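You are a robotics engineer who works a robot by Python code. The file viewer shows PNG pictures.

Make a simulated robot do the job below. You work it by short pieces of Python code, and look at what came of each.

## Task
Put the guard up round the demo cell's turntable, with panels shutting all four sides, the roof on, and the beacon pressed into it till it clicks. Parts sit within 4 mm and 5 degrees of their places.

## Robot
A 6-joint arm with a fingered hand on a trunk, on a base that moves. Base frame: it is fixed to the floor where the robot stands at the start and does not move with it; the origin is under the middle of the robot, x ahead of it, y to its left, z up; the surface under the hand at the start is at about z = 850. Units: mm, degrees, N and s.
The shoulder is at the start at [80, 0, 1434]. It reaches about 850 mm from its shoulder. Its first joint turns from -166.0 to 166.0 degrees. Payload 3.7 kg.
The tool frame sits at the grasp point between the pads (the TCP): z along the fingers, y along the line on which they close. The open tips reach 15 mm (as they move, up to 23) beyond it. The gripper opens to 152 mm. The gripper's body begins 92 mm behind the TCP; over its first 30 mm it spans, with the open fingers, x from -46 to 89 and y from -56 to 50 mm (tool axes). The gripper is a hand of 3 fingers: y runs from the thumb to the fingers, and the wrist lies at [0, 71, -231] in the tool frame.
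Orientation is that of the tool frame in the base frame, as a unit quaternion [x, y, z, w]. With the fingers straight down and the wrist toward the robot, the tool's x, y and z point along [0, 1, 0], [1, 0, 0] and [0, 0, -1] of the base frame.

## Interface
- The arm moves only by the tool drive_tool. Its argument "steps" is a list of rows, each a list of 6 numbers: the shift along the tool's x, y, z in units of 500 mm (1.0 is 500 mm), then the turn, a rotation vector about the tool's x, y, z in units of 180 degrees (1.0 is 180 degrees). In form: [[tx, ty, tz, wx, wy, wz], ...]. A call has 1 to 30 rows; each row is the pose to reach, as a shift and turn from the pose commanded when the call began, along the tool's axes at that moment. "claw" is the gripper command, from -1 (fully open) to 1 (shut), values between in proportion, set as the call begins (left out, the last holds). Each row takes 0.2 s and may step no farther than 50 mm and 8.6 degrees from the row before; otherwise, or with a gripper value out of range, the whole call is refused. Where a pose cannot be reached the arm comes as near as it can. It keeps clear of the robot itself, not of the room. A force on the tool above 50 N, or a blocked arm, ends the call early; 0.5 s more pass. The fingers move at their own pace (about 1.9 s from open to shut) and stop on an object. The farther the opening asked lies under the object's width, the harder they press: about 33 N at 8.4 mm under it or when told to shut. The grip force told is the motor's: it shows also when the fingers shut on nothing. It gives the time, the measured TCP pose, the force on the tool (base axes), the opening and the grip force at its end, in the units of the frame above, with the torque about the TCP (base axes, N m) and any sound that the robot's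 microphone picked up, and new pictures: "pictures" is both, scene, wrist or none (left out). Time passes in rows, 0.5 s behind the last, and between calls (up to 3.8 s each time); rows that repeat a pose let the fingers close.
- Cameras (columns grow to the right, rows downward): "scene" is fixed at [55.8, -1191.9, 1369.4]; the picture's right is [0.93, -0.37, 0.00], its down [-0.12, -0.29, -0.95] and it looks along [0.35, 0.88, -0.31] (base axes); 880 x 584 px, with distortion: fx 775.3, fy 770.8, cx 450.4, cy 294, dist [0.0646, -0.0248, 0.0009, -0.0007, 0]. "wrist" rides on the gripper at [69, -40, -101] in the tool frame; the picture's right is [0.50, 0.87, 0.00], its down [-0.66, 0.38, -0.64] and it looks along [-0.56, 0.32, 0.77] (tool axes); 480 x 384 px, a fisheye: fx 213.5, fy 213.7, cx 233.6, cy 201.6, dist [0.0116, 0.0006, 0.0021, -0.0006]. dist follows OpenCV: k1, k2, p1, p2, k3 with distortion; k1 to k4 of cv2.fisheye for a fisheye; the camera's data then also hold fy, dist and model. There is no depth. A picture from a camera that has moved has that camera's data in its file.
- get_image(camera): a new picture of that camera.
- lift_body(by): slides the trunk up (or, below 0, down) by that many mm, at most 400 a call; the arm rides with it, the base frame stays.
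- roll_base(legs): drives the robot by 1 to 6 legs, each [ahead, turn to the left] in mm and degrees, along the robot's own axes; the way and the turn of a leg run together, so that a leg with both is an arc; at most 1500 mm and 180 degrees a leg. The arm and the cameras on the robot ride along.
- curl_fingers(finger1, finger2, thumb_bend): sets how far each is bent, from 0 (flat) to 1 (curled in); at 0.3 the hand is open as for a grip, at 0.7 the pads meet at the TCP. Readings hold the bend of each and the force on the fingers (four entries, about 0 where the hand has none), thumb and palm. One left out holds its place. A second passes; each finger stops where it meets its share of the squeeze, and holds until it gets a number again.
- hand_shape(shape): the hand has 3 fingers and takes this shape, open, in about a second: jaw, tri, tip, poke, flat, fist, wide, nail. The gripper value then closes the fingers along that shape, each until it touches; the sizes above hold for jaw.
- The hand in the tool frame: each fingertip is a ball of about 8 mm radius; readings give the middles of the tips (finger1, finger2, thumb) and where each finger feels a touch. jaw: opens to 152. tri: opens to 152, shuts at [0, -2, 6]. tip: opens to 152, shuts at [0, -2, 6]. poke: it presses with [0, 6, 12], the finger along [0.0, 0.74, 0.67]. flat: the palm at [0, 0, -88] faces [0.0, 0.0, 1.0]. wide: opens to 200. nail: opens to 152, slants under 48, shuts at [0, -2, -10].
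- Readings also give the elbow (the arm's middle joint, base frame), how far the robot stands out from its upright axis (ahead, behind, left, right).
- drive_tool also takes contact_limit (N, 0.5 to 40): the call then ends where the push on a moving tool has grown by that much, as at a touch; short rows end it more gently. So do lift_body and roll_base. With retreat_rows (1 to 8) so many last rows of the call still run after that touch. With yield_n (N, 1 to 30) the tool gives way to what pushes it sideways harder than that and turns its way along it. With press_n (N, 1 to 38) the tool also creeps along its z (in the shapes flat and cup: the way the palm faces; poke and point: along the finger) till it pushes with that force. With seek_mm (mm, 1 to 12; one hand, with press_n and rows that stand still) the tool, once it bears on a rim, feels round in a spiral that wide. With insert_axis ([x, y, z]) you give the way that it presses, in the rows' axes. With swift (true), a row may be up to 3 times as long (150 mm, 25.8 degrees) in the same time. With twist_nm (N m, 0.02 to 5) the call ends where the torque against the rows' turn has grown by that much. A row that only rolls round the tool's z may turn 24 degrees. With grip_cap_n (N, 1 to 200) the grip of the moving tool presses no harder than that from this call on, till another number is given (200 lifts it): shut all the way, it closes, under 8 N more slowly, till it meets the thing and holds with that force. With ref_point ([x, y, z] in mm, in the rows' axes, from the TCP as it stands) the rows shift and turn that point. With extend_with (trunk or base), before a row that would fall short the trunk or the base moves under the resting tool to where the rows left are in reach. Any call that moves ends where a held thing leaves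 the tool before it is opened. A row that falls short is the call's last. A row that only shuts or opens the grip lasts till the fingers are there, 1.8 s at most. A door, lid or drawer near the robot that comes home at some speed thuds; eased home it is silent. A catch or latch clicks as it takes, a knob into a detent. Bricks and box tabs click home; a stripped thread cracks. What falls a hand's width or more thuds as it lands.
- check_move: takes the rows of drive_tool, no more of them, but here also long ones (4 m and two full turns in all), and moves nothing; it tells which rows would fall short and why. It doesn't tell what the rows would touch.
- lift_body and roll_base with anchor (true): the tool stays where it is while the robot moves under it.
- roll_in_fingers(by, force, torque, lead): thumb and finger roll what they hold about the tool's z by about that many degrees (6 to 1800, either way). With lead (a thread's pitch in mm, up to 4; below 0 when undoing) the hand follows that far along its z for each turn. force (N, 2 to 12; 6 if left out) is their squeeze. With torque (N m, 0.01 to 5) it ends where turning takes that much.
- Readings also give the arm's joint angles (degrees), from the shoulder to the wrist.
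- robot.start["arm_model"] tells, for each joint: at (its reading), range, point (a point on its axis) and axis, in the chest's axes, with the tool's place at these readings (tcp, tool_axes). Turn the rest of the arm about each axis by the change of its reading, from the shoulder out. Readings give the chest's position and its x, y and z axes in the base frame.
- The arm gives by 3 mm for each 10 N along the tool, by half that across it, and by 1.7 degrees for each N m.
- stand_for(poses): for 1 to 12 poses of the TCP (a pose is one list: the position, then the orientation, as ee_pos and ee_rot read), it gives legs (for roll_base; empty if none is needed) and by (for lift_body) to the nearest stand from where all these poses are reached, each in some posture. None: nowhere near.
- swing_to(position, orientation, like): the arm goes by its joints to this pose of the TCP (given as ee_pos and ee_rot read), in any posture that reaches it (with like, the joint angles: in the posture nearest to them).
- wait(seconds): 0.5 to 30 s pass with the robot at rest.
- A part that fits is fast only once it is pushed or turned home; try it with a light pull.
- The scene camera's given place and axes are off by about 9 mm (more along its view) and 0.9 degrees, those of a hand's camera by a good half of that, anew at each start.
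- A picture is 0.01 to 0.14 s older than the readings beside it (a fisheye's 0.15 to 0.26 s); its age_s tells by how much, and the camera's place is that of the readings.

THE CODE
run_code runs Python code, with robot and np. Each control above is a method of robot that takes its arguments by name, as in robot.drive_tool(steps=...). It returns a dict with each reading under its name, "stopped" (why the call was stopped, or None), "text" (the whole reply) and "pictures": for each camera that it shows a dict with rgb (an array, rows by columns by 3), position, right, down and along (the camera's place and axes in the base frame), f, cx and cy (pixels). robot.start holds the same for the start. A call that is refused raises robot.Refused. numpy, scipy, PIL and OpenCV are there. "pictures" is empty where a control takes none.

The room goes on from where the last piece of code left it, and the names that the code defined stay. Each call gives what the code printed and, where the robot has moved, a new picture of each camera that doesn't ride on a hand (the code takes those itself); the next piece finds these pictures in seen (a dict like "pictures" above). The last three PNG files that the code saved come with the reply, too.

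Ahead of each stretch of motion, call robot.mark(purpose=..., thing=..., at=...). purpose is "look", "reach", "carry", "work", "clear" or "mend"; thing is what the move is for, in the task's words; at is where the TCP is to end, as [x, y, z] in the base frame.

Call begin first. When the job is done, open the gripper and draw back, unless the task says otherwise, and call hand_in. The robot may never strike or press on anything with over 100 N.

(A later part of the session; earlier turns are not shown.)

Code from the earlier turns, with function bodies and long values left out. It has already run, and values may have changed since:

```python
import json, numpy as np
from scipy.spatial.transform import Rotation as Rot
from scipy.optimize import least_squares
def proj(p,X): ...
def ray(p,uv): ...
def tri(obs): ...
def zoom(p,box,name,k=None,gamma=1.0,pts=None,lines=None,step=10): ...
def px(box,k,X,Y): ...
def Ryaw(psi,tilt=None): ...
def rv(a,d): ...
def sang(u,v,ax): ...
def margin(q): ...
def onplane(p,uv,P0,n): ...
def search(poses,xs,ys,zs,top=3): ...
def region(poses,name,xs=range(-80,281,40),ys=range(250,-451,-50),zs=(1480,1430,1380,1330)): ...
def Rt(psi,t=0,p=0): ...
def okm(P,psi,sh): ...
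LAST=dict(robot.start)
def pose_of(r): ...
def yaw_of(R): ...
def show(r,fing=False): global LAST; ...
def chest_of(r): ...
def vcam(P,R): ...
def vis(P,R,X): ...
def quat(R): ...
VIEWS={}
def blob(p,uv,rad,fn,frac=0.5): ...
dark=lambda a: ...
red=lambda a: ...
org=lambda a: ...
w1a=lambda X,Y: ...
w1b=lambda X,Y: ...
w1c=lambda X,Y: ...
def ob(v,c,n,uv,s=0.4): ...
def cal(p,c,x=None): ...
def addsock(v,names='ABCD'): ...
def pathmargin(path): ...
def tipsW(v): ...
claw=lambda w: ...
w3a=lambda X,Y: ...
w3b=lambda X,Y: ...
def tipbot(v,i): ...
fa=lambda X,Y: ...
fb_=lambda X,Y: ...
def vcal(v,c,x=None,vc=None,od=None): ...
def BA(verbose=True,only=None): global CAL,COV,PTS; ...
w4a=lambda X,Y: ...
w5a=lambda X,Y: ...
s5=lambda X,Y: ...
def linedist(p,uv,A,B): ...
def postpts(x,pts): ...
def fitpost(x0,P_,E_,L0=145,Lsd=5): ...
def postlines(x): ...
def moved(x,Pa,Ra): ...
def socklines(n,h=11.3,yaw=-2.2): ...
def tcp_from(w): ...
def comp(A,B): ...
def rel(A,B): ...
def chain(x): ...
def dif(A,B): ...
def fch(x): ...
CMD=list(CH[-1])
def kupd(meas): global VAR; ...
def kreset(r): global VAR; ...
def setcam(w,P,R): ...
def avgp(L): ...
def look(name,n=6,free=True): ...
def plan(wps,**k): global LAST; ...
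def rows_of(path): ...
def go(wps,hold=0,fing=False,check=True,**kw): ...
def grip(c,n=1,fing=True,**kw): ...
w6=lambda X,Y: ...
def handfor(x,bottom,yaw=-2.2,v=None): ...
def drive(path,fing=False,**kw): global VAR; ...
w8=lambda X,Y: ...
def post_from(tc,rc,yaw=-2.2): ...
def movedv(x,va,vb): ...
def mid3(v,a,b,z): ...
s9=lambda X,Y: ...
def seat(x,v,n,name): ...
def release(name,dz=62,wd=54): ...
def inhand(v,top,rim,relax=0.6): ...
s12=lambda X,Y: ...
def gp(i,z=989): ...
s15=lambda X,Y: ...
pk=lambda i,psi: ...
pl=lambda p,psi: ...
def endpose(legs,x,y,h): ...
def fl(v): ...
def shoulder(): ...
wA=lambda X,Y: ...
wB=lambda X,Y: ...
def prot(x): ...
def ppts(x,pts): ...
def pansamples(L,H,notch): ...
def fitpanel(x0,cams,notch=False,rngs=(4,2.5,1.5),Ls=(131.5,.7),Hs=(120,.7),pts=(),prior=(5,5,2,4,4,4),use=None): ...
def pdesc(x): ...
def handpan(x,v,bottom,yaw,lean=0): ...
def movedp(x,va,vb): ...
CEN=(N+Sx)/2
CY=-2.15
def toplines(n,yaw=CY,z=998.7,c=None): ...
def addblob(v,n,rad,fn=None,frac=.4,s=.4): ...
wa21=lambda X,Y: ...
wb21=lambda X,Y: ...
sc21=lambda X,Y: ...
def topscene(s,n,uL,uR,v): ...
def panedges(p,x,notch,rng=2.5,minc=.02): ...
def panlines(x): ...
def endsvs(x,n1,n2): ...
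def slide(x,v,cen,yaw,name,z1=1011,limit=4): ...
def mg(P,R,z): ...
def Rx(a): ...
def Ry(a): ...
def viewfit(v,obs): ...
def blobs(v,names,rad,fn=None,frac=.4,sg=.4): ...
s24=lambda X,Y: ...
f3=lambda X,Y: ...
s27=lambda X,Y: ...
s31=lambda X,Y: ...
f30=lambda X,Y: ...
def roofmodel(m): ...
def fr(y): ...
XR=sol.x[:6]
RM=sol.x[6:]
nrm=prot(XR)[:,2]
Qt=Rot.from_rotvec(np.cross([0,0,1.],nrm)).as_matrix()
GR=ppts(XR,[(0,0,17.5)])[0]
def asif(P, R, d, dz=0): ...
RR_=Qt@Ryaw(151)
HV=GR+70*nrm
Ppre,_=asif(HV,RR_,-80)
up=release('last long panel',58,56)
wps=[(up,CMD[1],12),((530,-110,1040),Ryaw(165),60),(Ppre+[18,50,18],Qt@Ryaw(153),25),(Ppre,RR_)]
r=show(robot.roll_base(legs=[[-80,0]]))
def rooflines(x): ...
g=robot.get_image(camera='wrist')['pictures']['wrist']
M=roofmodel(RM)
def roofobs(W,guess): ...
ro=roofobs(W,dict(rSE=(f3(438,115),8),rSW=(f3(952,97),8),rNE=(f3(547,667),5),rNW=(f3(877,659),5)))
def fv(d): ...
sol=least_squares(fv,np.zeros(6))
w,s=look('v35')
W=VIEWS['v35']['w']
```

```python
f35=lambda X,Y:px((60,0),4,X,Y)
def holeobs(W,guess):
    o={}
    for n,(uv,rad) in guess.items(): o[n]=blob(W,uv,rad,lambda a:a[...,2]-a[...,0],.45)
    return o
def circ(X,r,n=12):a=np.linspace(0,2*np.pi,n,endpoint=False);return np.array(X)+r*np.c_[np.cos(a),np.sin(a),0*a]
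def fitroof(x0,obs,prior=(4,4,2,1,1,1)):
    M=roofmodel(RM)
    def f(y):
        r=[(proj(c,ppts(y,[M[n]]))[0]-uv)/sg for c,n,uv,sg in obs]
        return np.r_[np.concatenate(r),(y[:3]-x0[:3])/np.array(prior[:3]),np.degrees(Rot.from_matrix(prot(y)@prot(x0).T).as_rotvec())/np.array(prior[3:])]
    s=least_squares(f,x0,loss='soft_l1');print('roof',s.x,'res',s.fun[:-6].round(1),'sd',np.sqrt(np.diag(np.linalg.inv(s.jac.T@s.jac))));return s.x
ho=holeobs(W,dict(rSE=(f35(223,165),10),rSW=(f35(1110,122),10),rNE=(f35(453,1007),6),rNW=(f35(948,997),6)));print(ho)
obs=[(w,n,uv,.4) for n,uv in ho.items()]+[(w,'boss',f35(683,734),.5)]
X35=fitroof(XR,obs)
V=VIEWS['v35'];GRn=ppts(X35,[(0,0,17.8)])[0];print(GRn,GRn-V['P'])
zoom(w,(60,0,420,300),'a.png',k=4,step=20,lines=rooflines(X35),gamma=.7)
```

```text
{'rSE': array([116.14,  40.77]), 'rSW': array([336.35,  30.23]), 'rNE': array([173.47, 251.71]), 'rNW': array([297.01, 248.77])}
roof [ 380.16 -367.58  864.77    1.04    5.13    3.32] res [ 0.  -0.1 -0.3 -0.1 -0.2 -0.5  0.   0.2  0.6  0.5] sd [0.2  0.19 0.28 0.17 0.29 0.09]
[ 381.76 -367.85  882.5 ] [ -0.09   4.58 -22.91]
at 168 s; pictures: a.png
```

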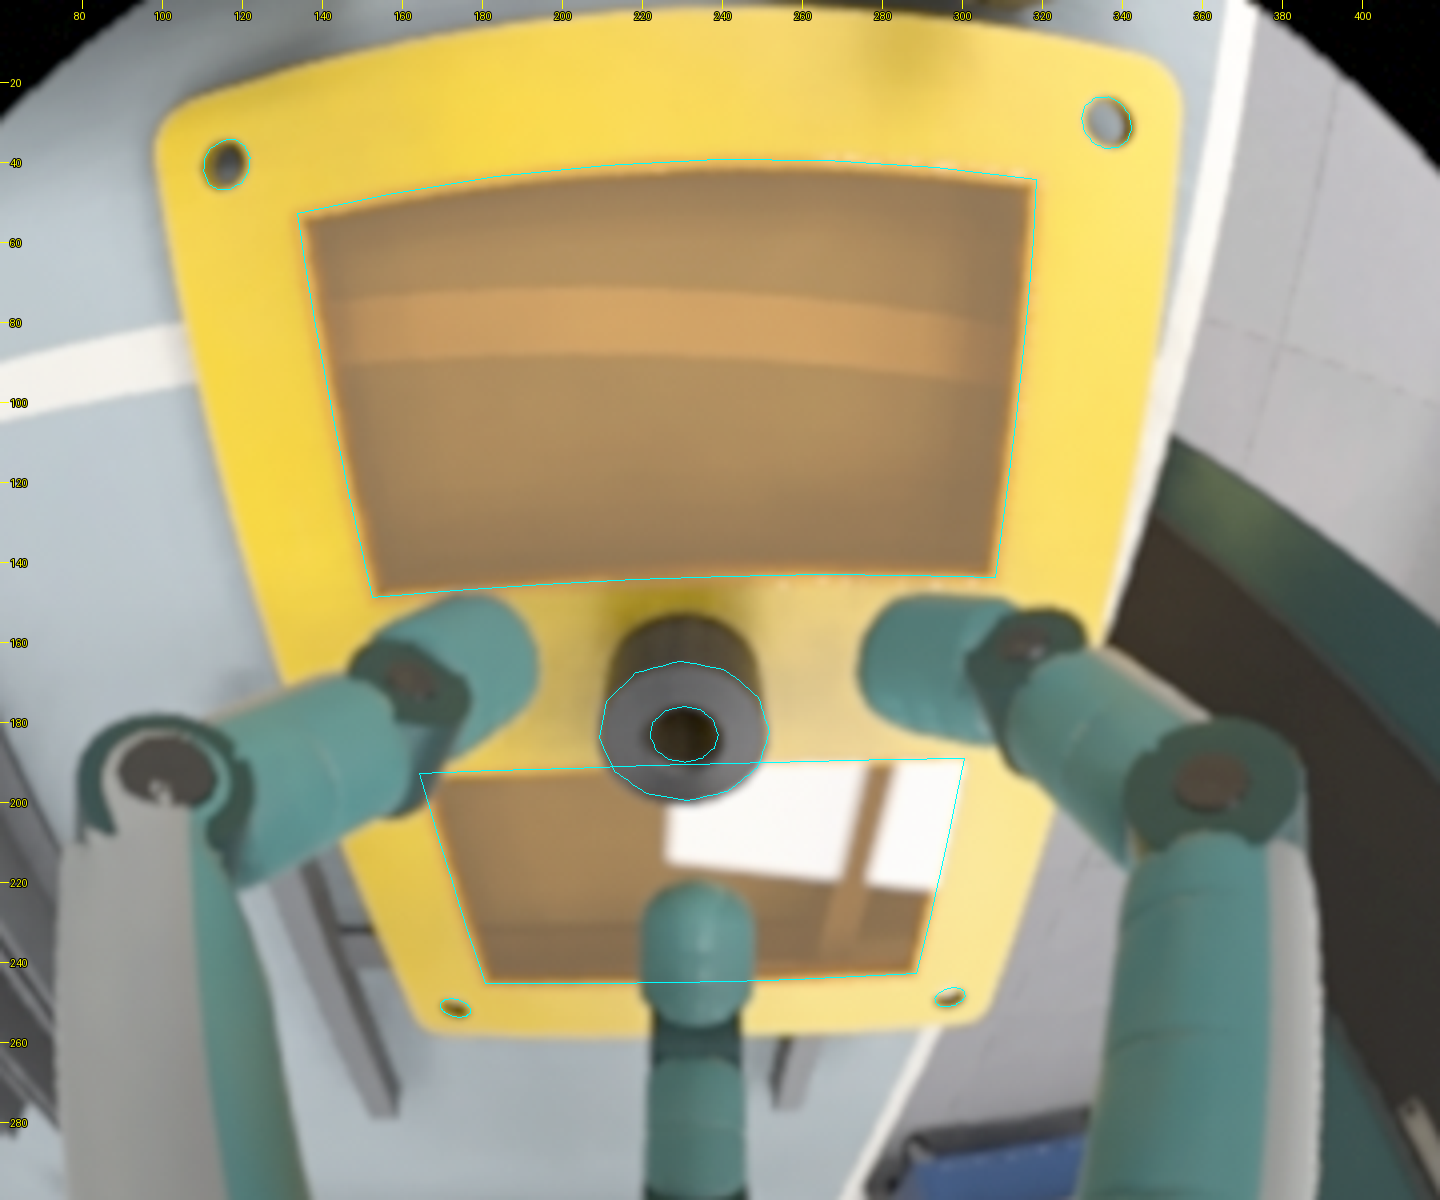

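```python
tg=CMD[0]+(GRn-V['P'])
robot.mark(purpose='reach',thing='roof',at=tg.tolist())
go([(tg+10*nrm,RR_,3),(tg,RR_)],vmax=6,ease=False,contact_limit=4,fing=True)
grip(1.0,2,grip_cap_n=18)
w,s=look('v36')
zoom(w,(40,0,440,320),'a.png',k=3,step=20,lines=rooflines(X35),gamma=.7)
zoom(s,(400,380,520,480),'b.png')
```

```text
t=169.1 P=[ 382.7 -368.   882.8] yaw=150.6 z=[-0.095, 0.016, -0.995] F=[-0.3, 0.8, -0.7] T=[0.0, 0.01, 0.0] gap=55.5 grip=0.1 stop=None
   q [-19.2, -21.0, 0.0, 112.2, -13.6, -58.9, -158.9] chest [105.0, -264.8, 1479.7] base [108.1, -266.8, -30.2]
   tips [[30.9, 18.2, 6.3], [-31.7, 18.0, 6.4], [-0.3, -36.3, 6.3]] ff [0.1, 0.1, 0.0, 0.1, 0.1, 0.0] bend [0.55, 0.55, 0.55]
    {"joints allow a turn about the tool's z of": [90.0, 0.0]}
   cmd [ 382.12 -367.89  882.64] 150.8
t=171.2 P=[ 382.6 -368.   882.3] yaw=150.6 z=[-0.095, 0.016, -0.995] F=[0.0, -0.8, 0.2] T=[0.01, -0.03, -0.03] gap=26.8 grip=17.7 stop=None
   q [-19.2, -21.0, 0.0, 112.1, -13.7, -58.8, -158.9] chest [105.1, -264.8, 1479.7] base [108.1, -266.8, -30.2]
   tips [[17.3, 10.9, 4.9], [-17.8, 9.5, 4.9], [-0.8, -19.4, 4.8]] ff [14.9, 14.7, 0.0, 0.1, 15.5, 0.0] bend [0.64, 0.64, 0.64]
    {'mean force': [-0.01, 0.0, -0.1], 'touch': [[13.8, 8.2, 5.0], [-12.7, 7.8, 4.3], [0.3, -14.1, 5.0]], "joints allow a turn about the tool's z of": [90.0, 0.0]}
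   cmd [ 382.24 -367.92  882.57] 150.8
at 171 s; pictures: scene, a.png, b.png
```

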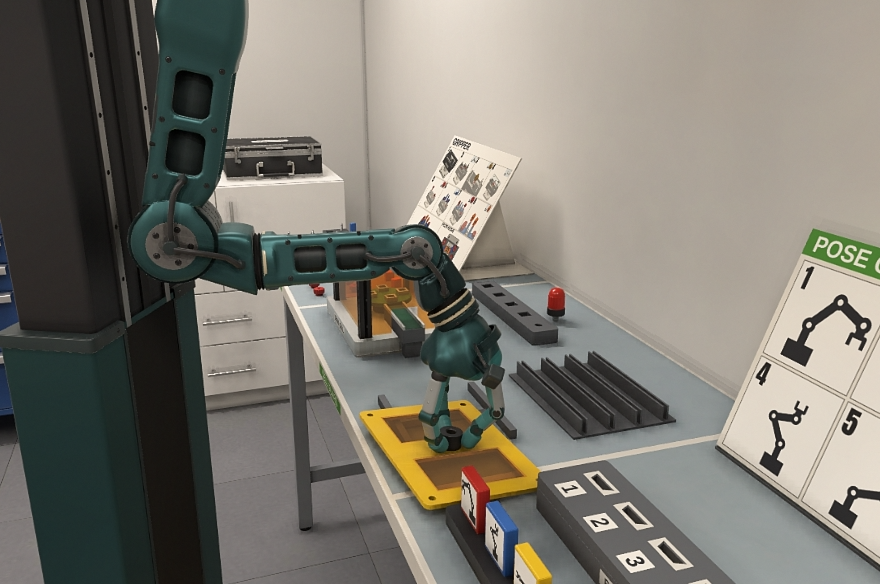

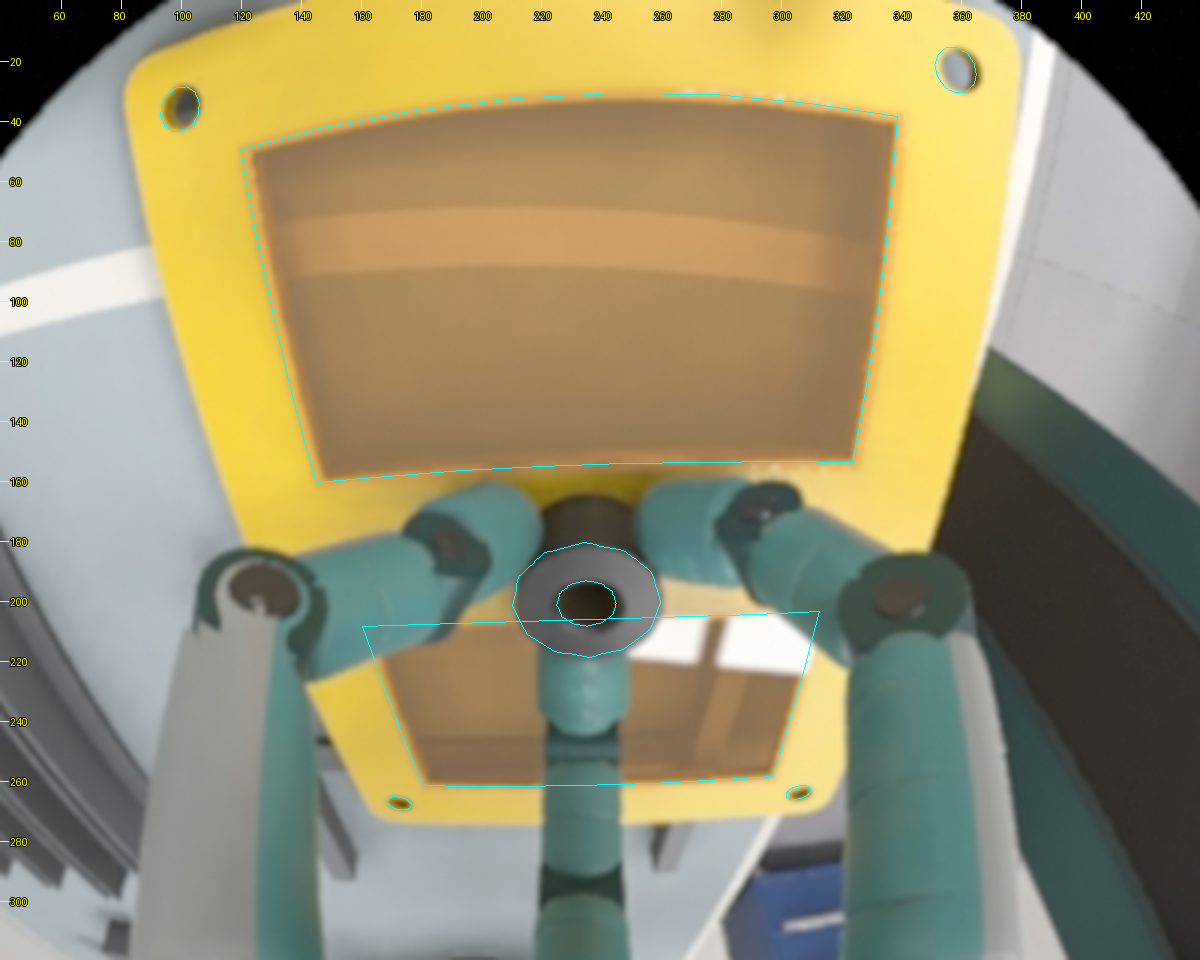

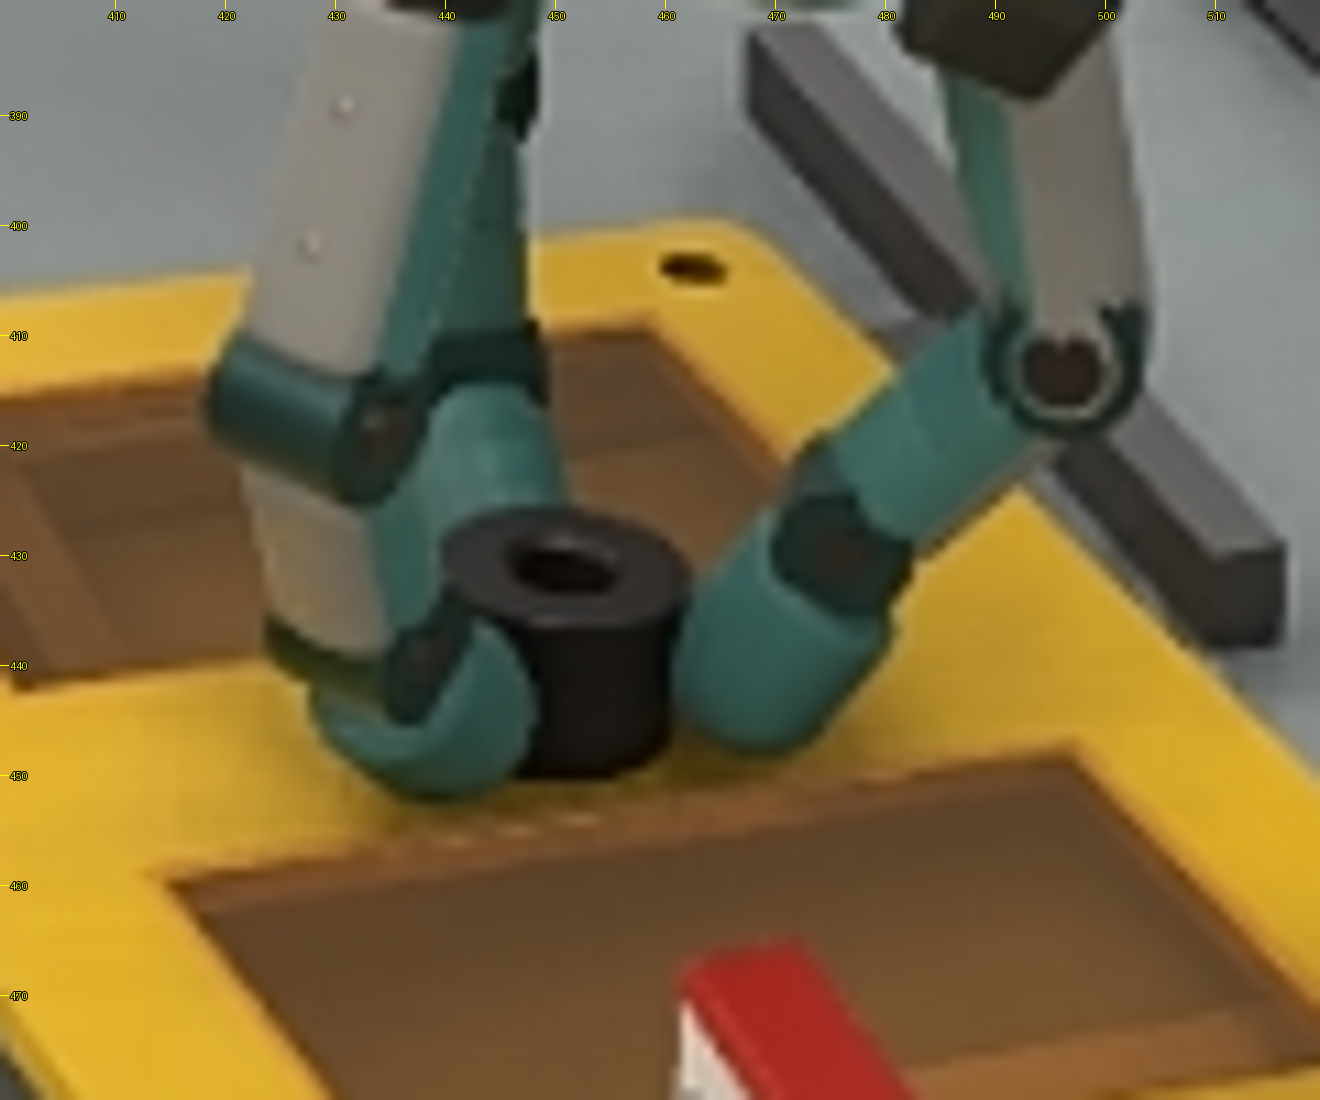

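```python
def handroof(x,v,cen,z,yaw):
    P,R=VIEWS[v]['P'],VIEWS[v]['R'];Q=rv(np.array([0,0,1.]),yaw)@prot(x).T
    return np.r_[cen,z]+Q@(P-x[:3])+(CMD[0]-P),Q@CMD[1]
f36=lambda X,Y:px((40,0),3,X,Y)
def rooffit(v,x0,**k):
    w=vcal(v,'w');M=roofmodel(RM);W=VIEWS[v]['w']
    g={n:(proj(w,ppts(x0,[M[n]]))[0],12 if n[1]=='S' else 7) for n in('rSE','rSW','rNE','rNW')}
    ho=holeobs(W,g);print({n:(ho[n]-g[n][0]).round(1) for n in ho})
    bo=blob(W,proj(w,ppts(x0,[M['boss']]))[0],14,dark,.5)
    return fitroof(x0,[(w,n,uv,.4) for n,uv in ho.items()]+[(w,'boss',bo,.7)],**k)
X36=rooffit('v36',X35)
PC=CEN+[.5,-.3]
Ph,Rh=handroof(X36,'v36',PC,1026,CY);G0=CMD[0].copy();print(Ph,yaw_of(Rh),Rh[:,2])
wps=[(G0+45*nrm,CMD[1],18),((425,-325,975),Ryaw(151),30),((490,-190,1054),Ryaw(152),40),(Ph+[6,-40,12],Rh,20),(Ph,Rh)]
path=plan(wps,vmax=28);print([float(m) for m in pathmargin(path)]);t=robot.check_move(steps=rows_of(path))['text'];print(t)
if t.startswith('every'):
    robot.mark(purpose='carry',thing='roof',at=(Ph-[0,0,21]).tolist())
    drive(path,True)
    w,s=look('v37');X37=movedp(X36,'v36','v37')
    pins=[np.r_[PTS[k][:2]+[.5,-.3],1010.3] for k in 'ABCD']
    zoom(w,(40,0,440,320),'a.png',k=3,step=20,lines=rooflines(X37),gamma=.7,pts=pins)
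    zoom(s,(305,190,485,300),'b.png',lines=rooflines(X37)[:4],pts=pins)
```

```text
{'rSE': array([ 1.6, -0.6]), 'rSW': array([1. , 0.4]), 'rNE': array([0.3, 0.1]), 'rNW': array([0.9, 0.3])}
roof [ 379.46 -367.67  864.83    1.22    5.23    3.26] res [-0.1  0.1  0.1 -0.1  0.5  0.2 -0.6  0.2  0.  -0.6] sd [0.19 0.17 0.23 0.13 0.24 0.08]
[ 450.32  108.83 1043.57] 145.40683330000516 [-0. -0. -1.]
[13.0, 12.0, 16.0, 20.0, 19.0, 18.0, 18.0, 19.0, 18.0, 15.0, 12.0, 9.0, 8.0, 6.0, 5.0, 4.0, 3.0, 3.0, 3.0, 3.0, 4.0, 6.0, 7.0]
every row is in reach
fingertips at the last pose, as now bent (base frame): [[433.0, 99.0, 1040.0], [454.0, 128.0, 1040.0], [467.0, 97.0, 1040.0]]
t=177.0 P=[ 453.2  107.7 1043. ] yaw=145.2 z=[-0.002, -0.001, -1.0] F=[0.2, -0.2, -1.9] T=[-0.01, -0.03, 0.01] gap=25.6 grip=17.6 stop=None
   q [-94.4, 39.1, 0.0, 66.6, -41.8, -107.7, -93.7] chest [105.4, -264.3, 1479.7] base [108.1, -266.8, -30.2]
   tips [[18.2, 9.8, 6.3], [-17.8, 9.5, 4.9], [-0.1, -18.5, 6.6]] ff [16.1, 15.5, 0.0, 0.0, 16.3, 0.1] bend [0.64, 0.64, 0.64]
    {'touch': [[13.6, 7.0, 5.5], [-12.8, 8.0, 5.8], [0.0, -13.4, 6.4]], "joints allow a turn about the tool's z of": [10.0, -80.0]}
   cmd [ 450.86  108.62 1043.48] 145.4
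at 177 s; pictures: scene, a.png, b.png
```

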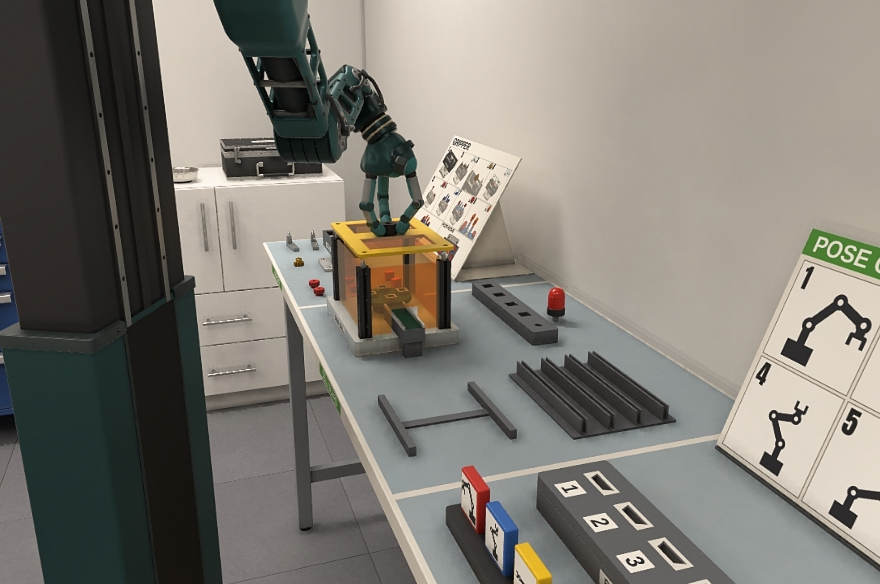

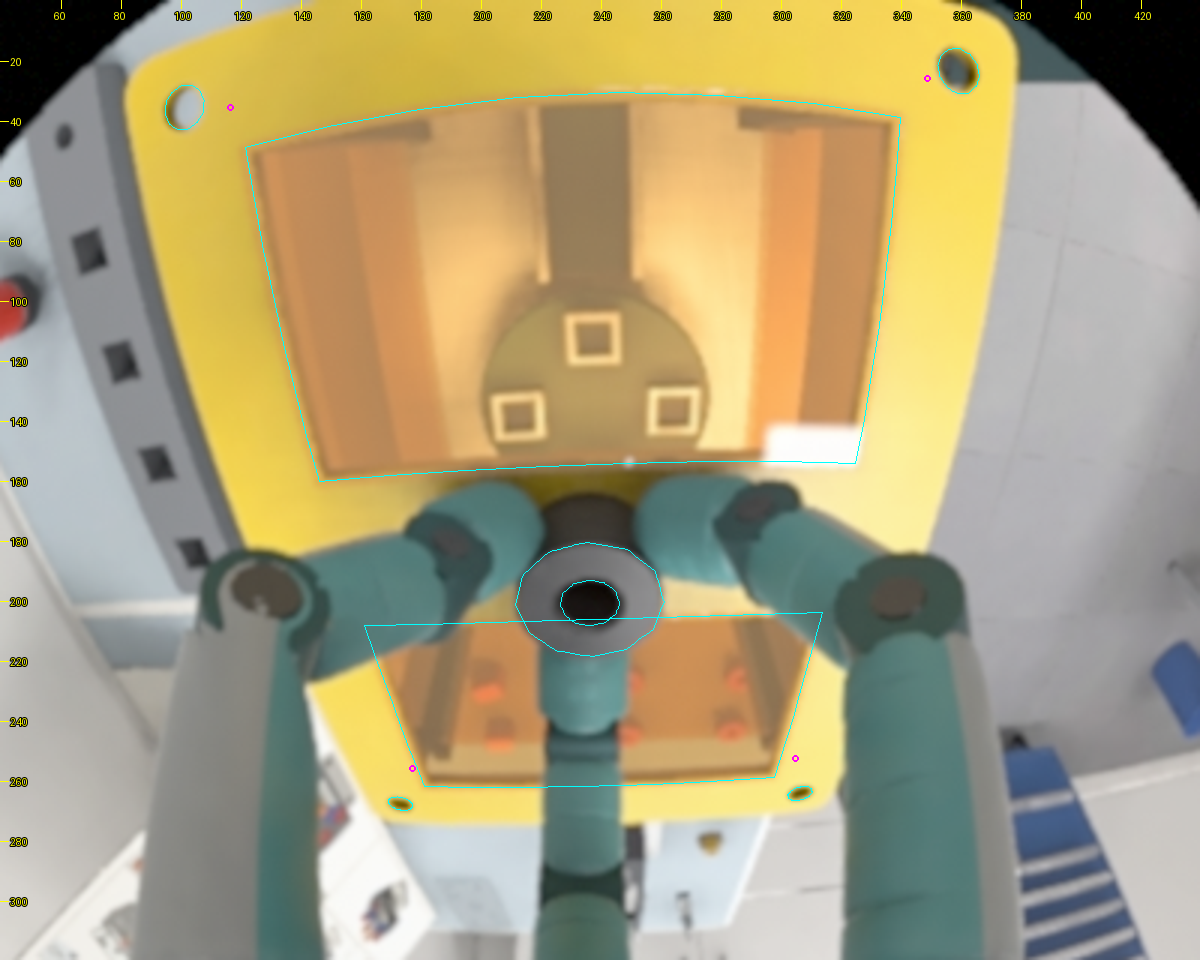

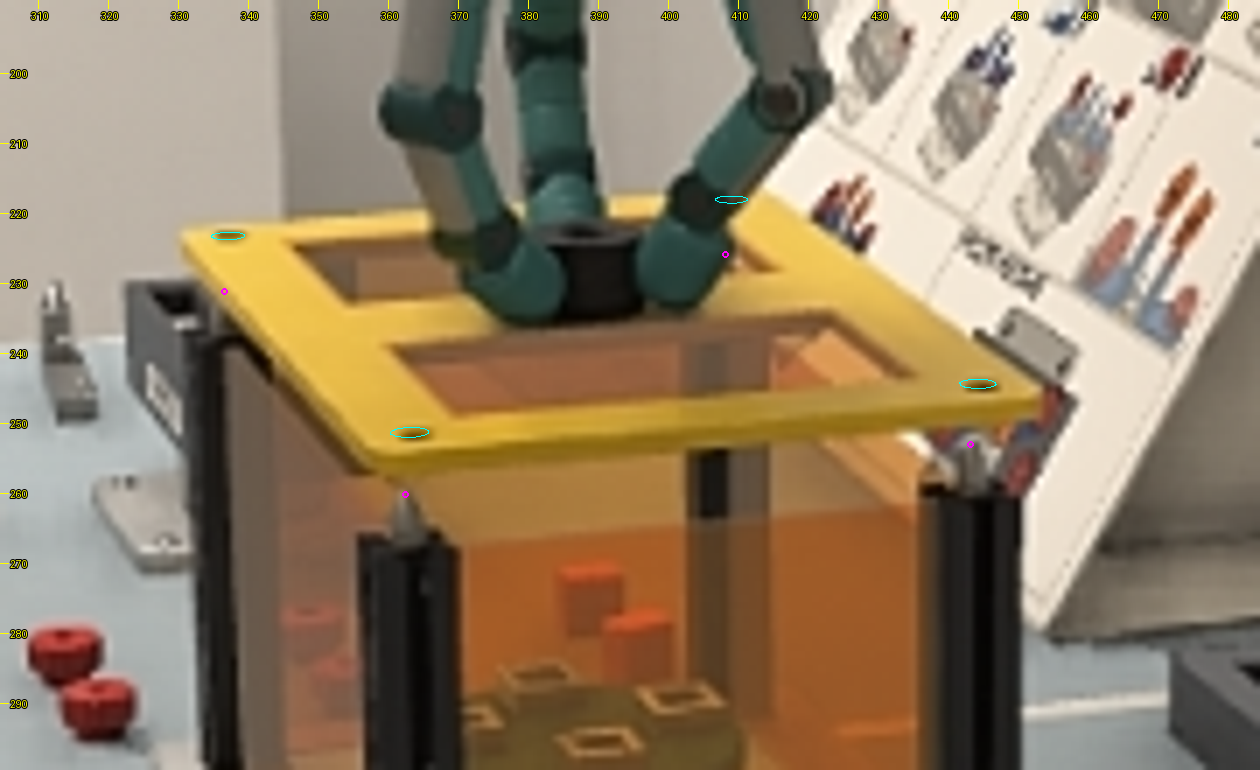

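```python
w=viewfit('v37',blobs('v37',['nE','nS','nW'],6,frac=.5)+blobs('v37',['hole'],7,sg=.7));s=vcal('v37','s')
X37=rooffit('v37',X37)
s37=lambda X,Y:px((305,190),7,X,Y);M=roofmodel(RM)
for n,k,uv in(('rNW','A',s37(229,235)),('rSW','D',s37(409,433)),('rSE','C',s37(977,384))):
    X=ppts(X37,[M[n]])[0];b=blob(s,uv,5,lambda a:-a[...,0],.5);print(n,'scene res',(b-proj(s,X)[0]).round(2))
for n,k in(('rNW','A'),('rNE','B'),('rSE','C'),('rSW','D')):
    X=ppts(X37,[M[n]])[0];print(k,(X[:2]-PTS[k][:2]-[.5,-.3]).round(1),X[2].round(1))
print(LAST['chest axes'],VIEWS['v37']['P'],CMD[0])
```

```text
v37 view corr [ 0.8  -0.06 -0.06  0.   -0.05 -0.03] res [-0.7  0.2 -0.2  0.2 -0.1 -0.4  0.4 -0.3]
{'rSE': array([-0.4,  0.8]), 'rSW': array([-2.2, -0.4]), 'rNE': array([-0.7,  0.2]), 'rNW': array([-0.8, -0.3])}
roof [ 451.29  109.02 1025.22    0.23   -0.16   -2.16] res [-0.5 -0.2 -0.2  0.5  0.3 -0.3  0.2  0.5  0.2 -0.5] sd [0.19 0.18 0.25 0.15 0.26 0.08]
rNW scene res [-0.14 -0.17]
rSW scene res [ 0.34 -0.05]
rSE scene res [0.17 0.15]
A [ 2.3 -0. ] 1025.5
B [ 2.6 -0.1] 1025.8
C [ 2.5 -0.6] 1025.0
D [ 2.2 -0.5] 1024.6
[[0.8631, -0.505, -0.0001], [0.505, 0.8631, -0.0004], [0.0003, 0.0003, 1.0]] [ 451.99  108.35 1042.88] [ 451.21  108.57 1043.24]
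at 177 s; pictures: none, as the robot has not moved
```

```python
Pa,Ra=handroof(X37,'v37',PC,1020,CY);Pe=Pa-[0,0,20]
robot.mark(purpose='carry',thing='roof',at=(Pa-[0,0,15.5]).tolist())
path=[(Pa+(Pe-Pa)*k/6,Ra) for k in range(7)]
r=drive(path,True,contact_limit=7);print('roof top z',1020-(Pa[2]-r['ee_pos'][2]))
w,s=look('v38',free=False)
zoom(w,(40,0,440,320),'a.png',k=3,step=20,gamma=.8)
zoom(s,(305,200,485,310),'b.png',pts=pins)
```

```text
t=178.9 P=[ 450.4  106.6 1022.8] yaw=145.2 z=[-0.003, -0.006, -1.0] F=[-0.1, 1.3, 3.3] T=[0.01, -0.02, -0.01] gap=25.7 grip=17.6 stop=None
   q [-94.7, 38.9, 0.0, 62.4, -41.1, -104.8, -90.7] chest [104.8, -264.8, 1479.8] base [108.1, -266.8, -30.2]
   tips [[18.7, 10.3, 4.8], [-17.8, 9.5, 4.9], [-0.1, -18.5, 6.6]] ff [17.5, 16.8, 0.1, 0.0, 16.8, 0.0] bend [0.64, 0.64, 0.64]
    {'touch': [[13.1, 8.3, 5.2], [-13.3, 7.2, 5.2], [0.8, -14.1, 6.1]], "joints allow a turn about the tool's z of": [30.0, -80.0]}
   cmd [ 448.93  108.85 1018.02] 145.4
roof top z 1004.7789399219289
at 179 s; pictures: scene, a.png, b.png
```

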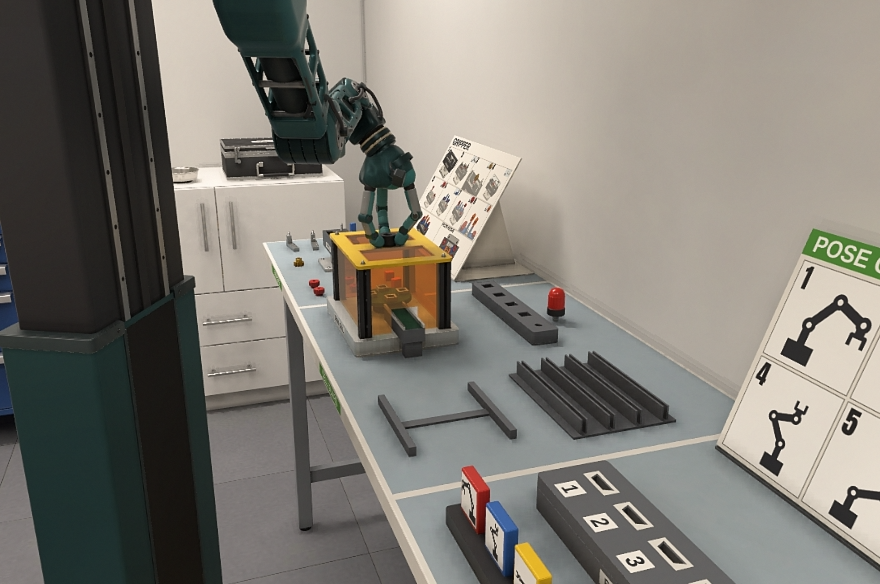

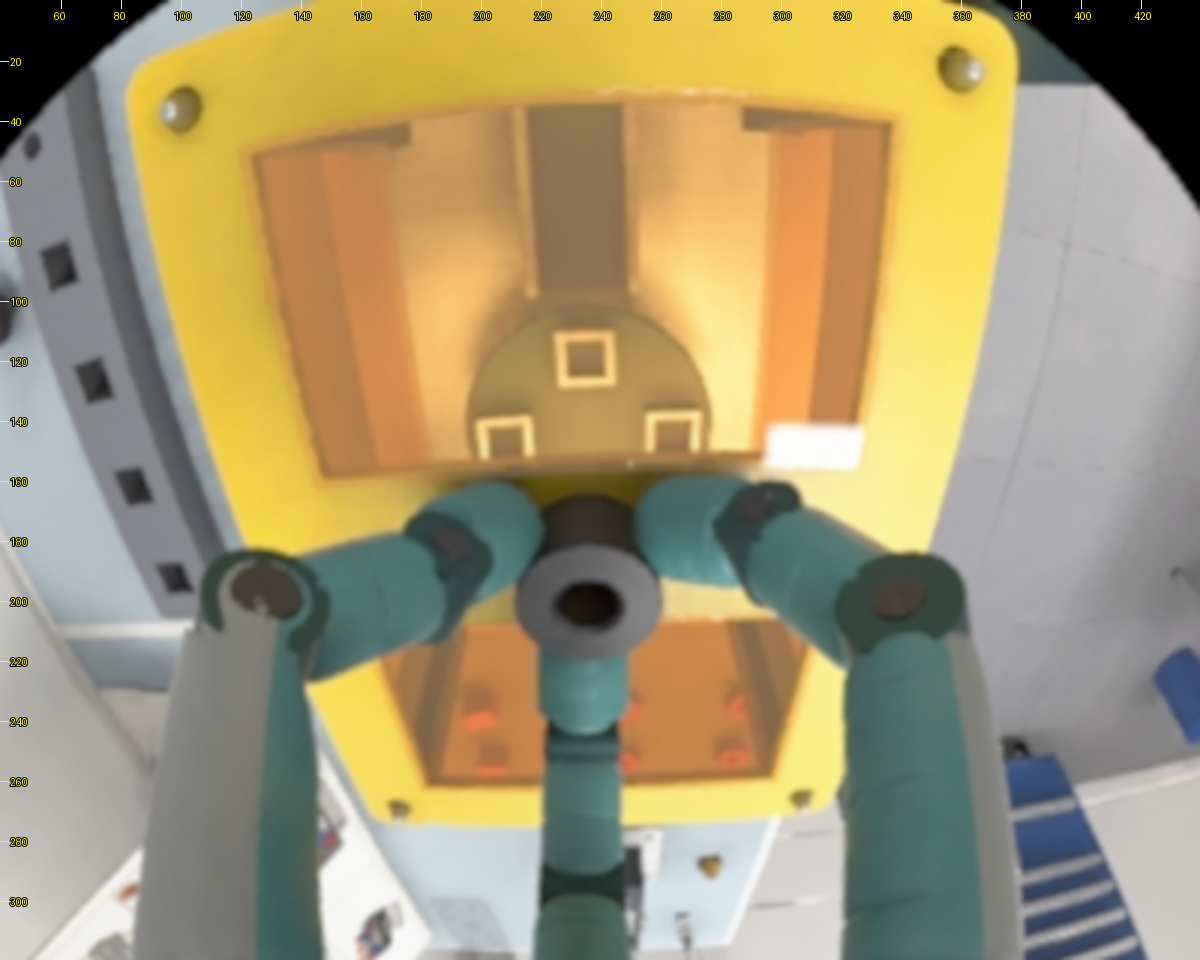

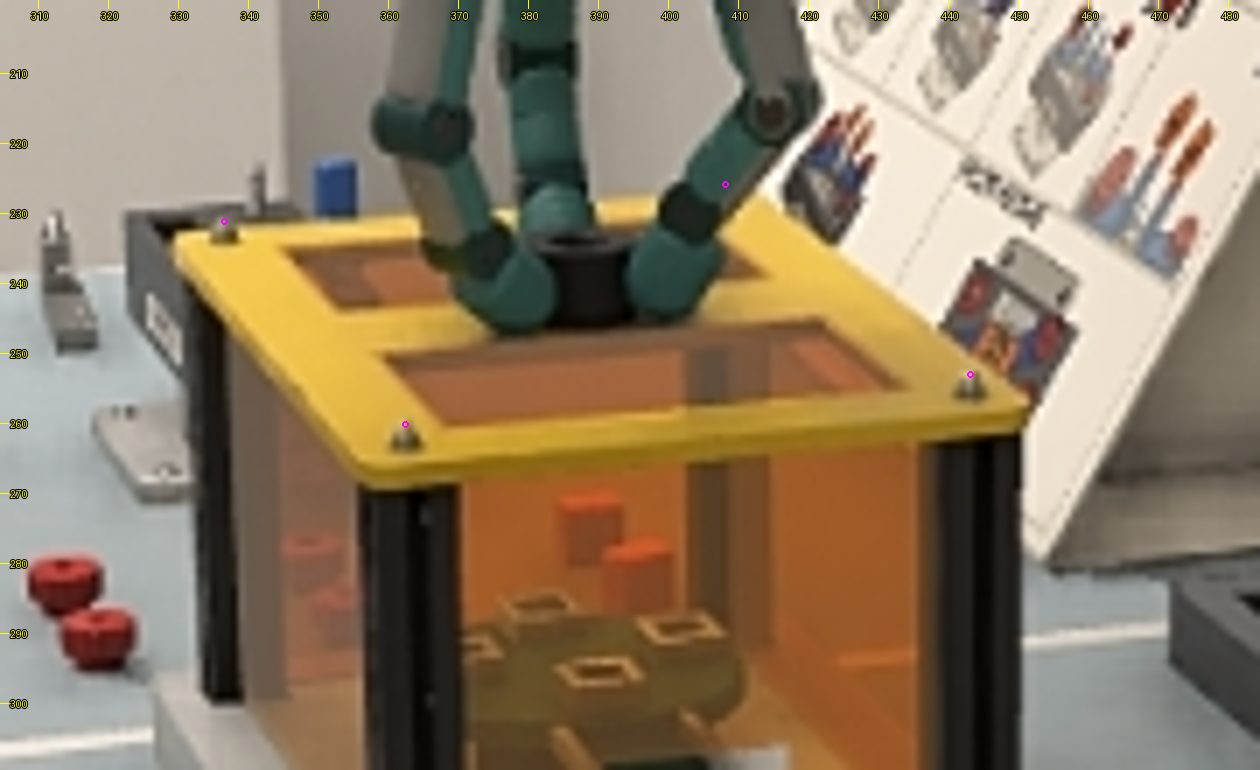

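```python
zoom(s,(535,278,580,332),'a.png',k=22,gamma=.7,step=5)
zoom(VIEWS['v8']['w'],(125,75,205,150),'b.png',k=12,gamma=.7)
zoom(VIEWS['v11']['w'],(160,15,240,90),'c.png',k=12,gamma=.7)
```

```text
at 179 s; pictures: a.png, b.png, c.png
```

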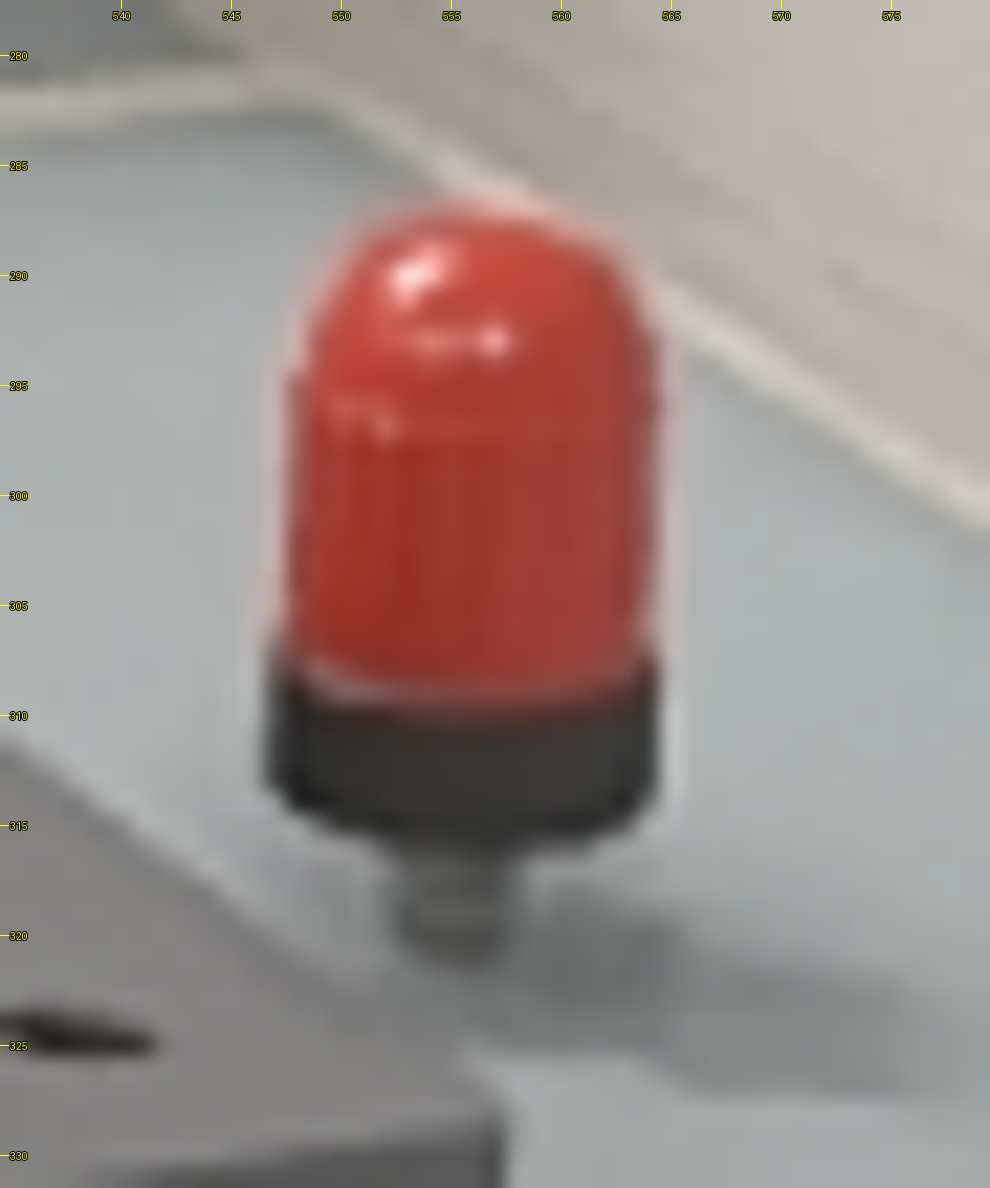

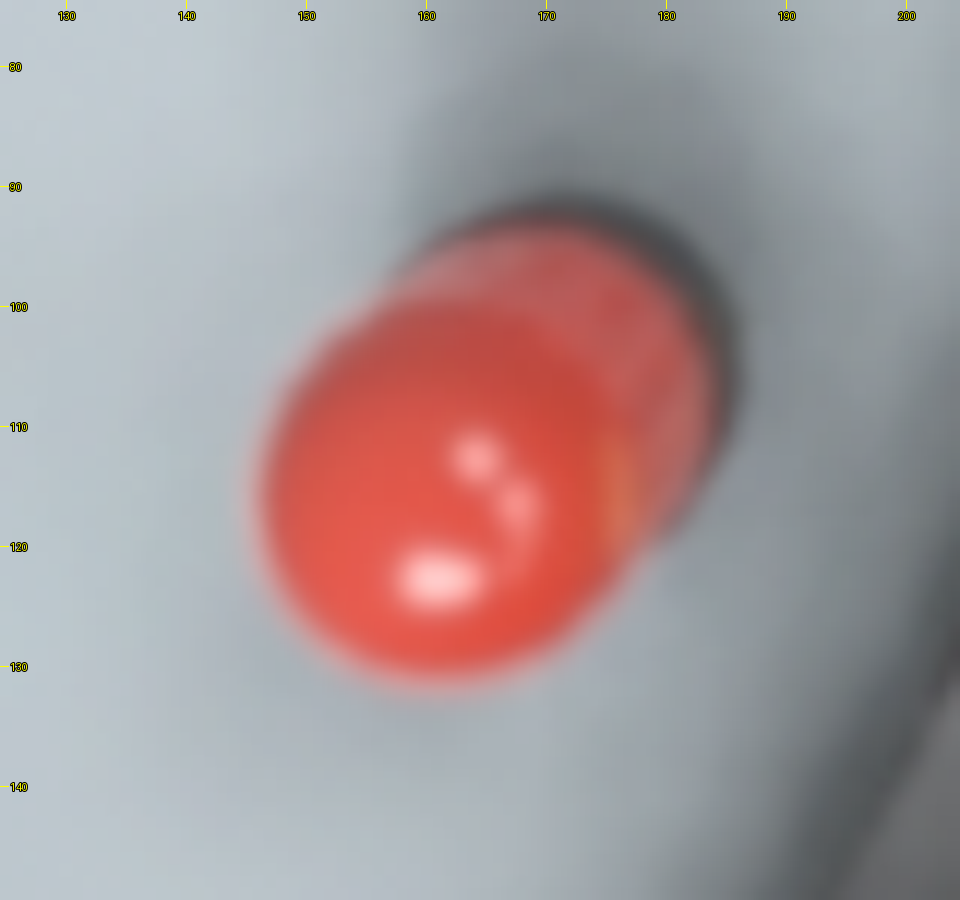

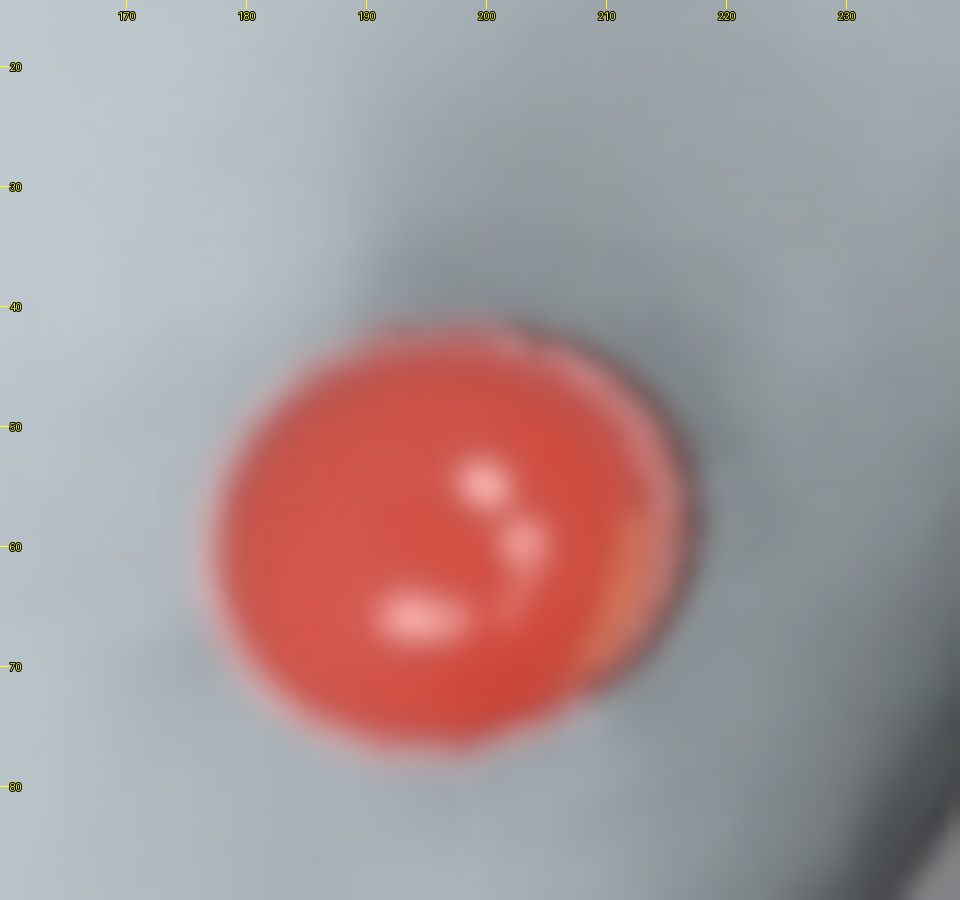

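```python
s38=vcal('v38','s');w8=vcal('v8','w');w11=vcal('v11','w')
bs=(535,278)
obs=[(s38,px(bs,22,475,385)),(w8,px((125,75),12,445,495)),(w11,px((160,15),12,422,548))]
X,res=tri(obs);print(X,res)
for i in (1,2): print(tri([obs[0],obs[i]]))
for p,_ in obs: print(p['position'], np.linalg.norm(X-p['position']))
d=np.linalg.norm(X-s38['position'])
# heights along vertical plane through the beacon axis
al=(X-s38['position']);al[2]=0;al/=np.linalg.norm(al)
def onv(Xp,Yp,off=0):
    uv=px(bs,22,Xp,Yp);r=ray(s38,uv)[0];t=((X-al*off-s38['position'])@al)/(r@al);return s38['position']+t*r
print('top',onv(475,205),'L',onv(285,500),'R',onv(662,500),np.linalg.norm(onv(285,500)-onv(662,500)))
print('collar',np.linalg.norm(onv(265,750)-onv(660,750)),onv(462,715,16),onv(462,855,16))
print('stem',np.linalg.norm(onv(390,900)-onv(520,900)),onv(455,968,5.5))
# which views see the beacon
for v in VIEWS:
    try:
        c=vcal(v,'w');uv=proj(c,X)[0]
        dd=(X-c['position']);
        if 5<uv[0]<475 and 5<uv[1]<379 and dd@c['along']>0: print(v,uv.round(0),round(np.linalg.norm(dd)),c['position'].round(0))
    except Exception as e: print(v,e)
```

```text
[751.37  24.35 899.18] [array([-0.1, -0. ]), array([ 0.1, -0.1]), array([-0.2, -0. ])]
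(array([751.5 ,  24.47, 899.1 ]), [array([-0.1, -0. ]), array([-0.1, -0.1])])
(array([751.33,  24.25, 899.17]), [array([-0.1,  0. ]), array([-0.1, -0.1])])
[   56.63 -1189.08  1362.31] 1472.9400830087359
[ 717.61  -57.63 1090.11] 210.50810452649787
[ 725.17    2.52 1090.09] 193.93006761592244
top [750.84  24.65 915.37] L [737.95  32.03 887.85] R [765.63  16.18 889.57] 31.944043939547626
collar 33.637830403642134 [743.81  10.24 874.69] [744.32   9.94 861.97]
stem 11.104385014340952 [749.45  19.11 847.75]
v0 [262. 256.] 487 [ 499.  334. 1177.]
v1 [136.  34.] 332 [ 614.   39. 1201.]
v2 [136.  37.] 331 [ 615.   35. 1201.]
v8 [162. 116.] 211 [ 718.  -58. 1090.]
v11 [194.  60.] 194 [ 725.    3. 1090.]
v12 [55. 78.] 309 [ 560.  -71. 1123.]
v13 [31. 89.] 283 [ 564.  -70. 1088.]
v17 [238. 281.] 495 [ 529. -349. 1136.]
v18 [238. 281.] 496 [ 528. -351. 1135.]
v19 [238. 310.] 466 [ 531. -352. 1065.]
v20 [238. 288.] 486 [ 531. -351. 1116.]
v23 [257. 306.] 449 [ 574. -353. 1065.]
v26 [105. 272.] 420 [ 693. -357. 1065.]
v30 [127. 281.] 416 [ 738. -358. 1063.]
v34 [ 83. 312.] 614 [ 397. -454. 1051.]
v35 [ 78. 328.] 609 [ 393. -456. 1005.]
v36 [ 77. 337.] 602 [ 393. -452.  981.]
v37 [ 32. 108.] 392 [ 446.   26. 1144.]
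v38 [ 22. 115.] 381 [ 443.   26. 1123.]
at 179 s; pictures: none, as the robot has not moved
```

```python
BX=X.copy()
def circ(c,r,z): return [[c[0]+r*np.cos(a),c[1]+r*np.sin(a),z] for a in np.linspace(0,2*np.pi,25)]
L=[circ(BX,16,899),circ(BX,16.8,874.5),circ(BX,16.8,862),circ(BX,5.5,848)]
zoom(s38,(535,278,580,330),'a.png',k=20,lines=L,pts=[[BX[0],BX[1],915.3]])
zoom(w8,(100,60,260,200),'b.png',k=8,lines=L,gamma=.8)
zoom(s38,(300,130,700,430),'c.png',k=3,step=50)
```

```text
at 179 s; pictures: a.png, b.png, c.png
```

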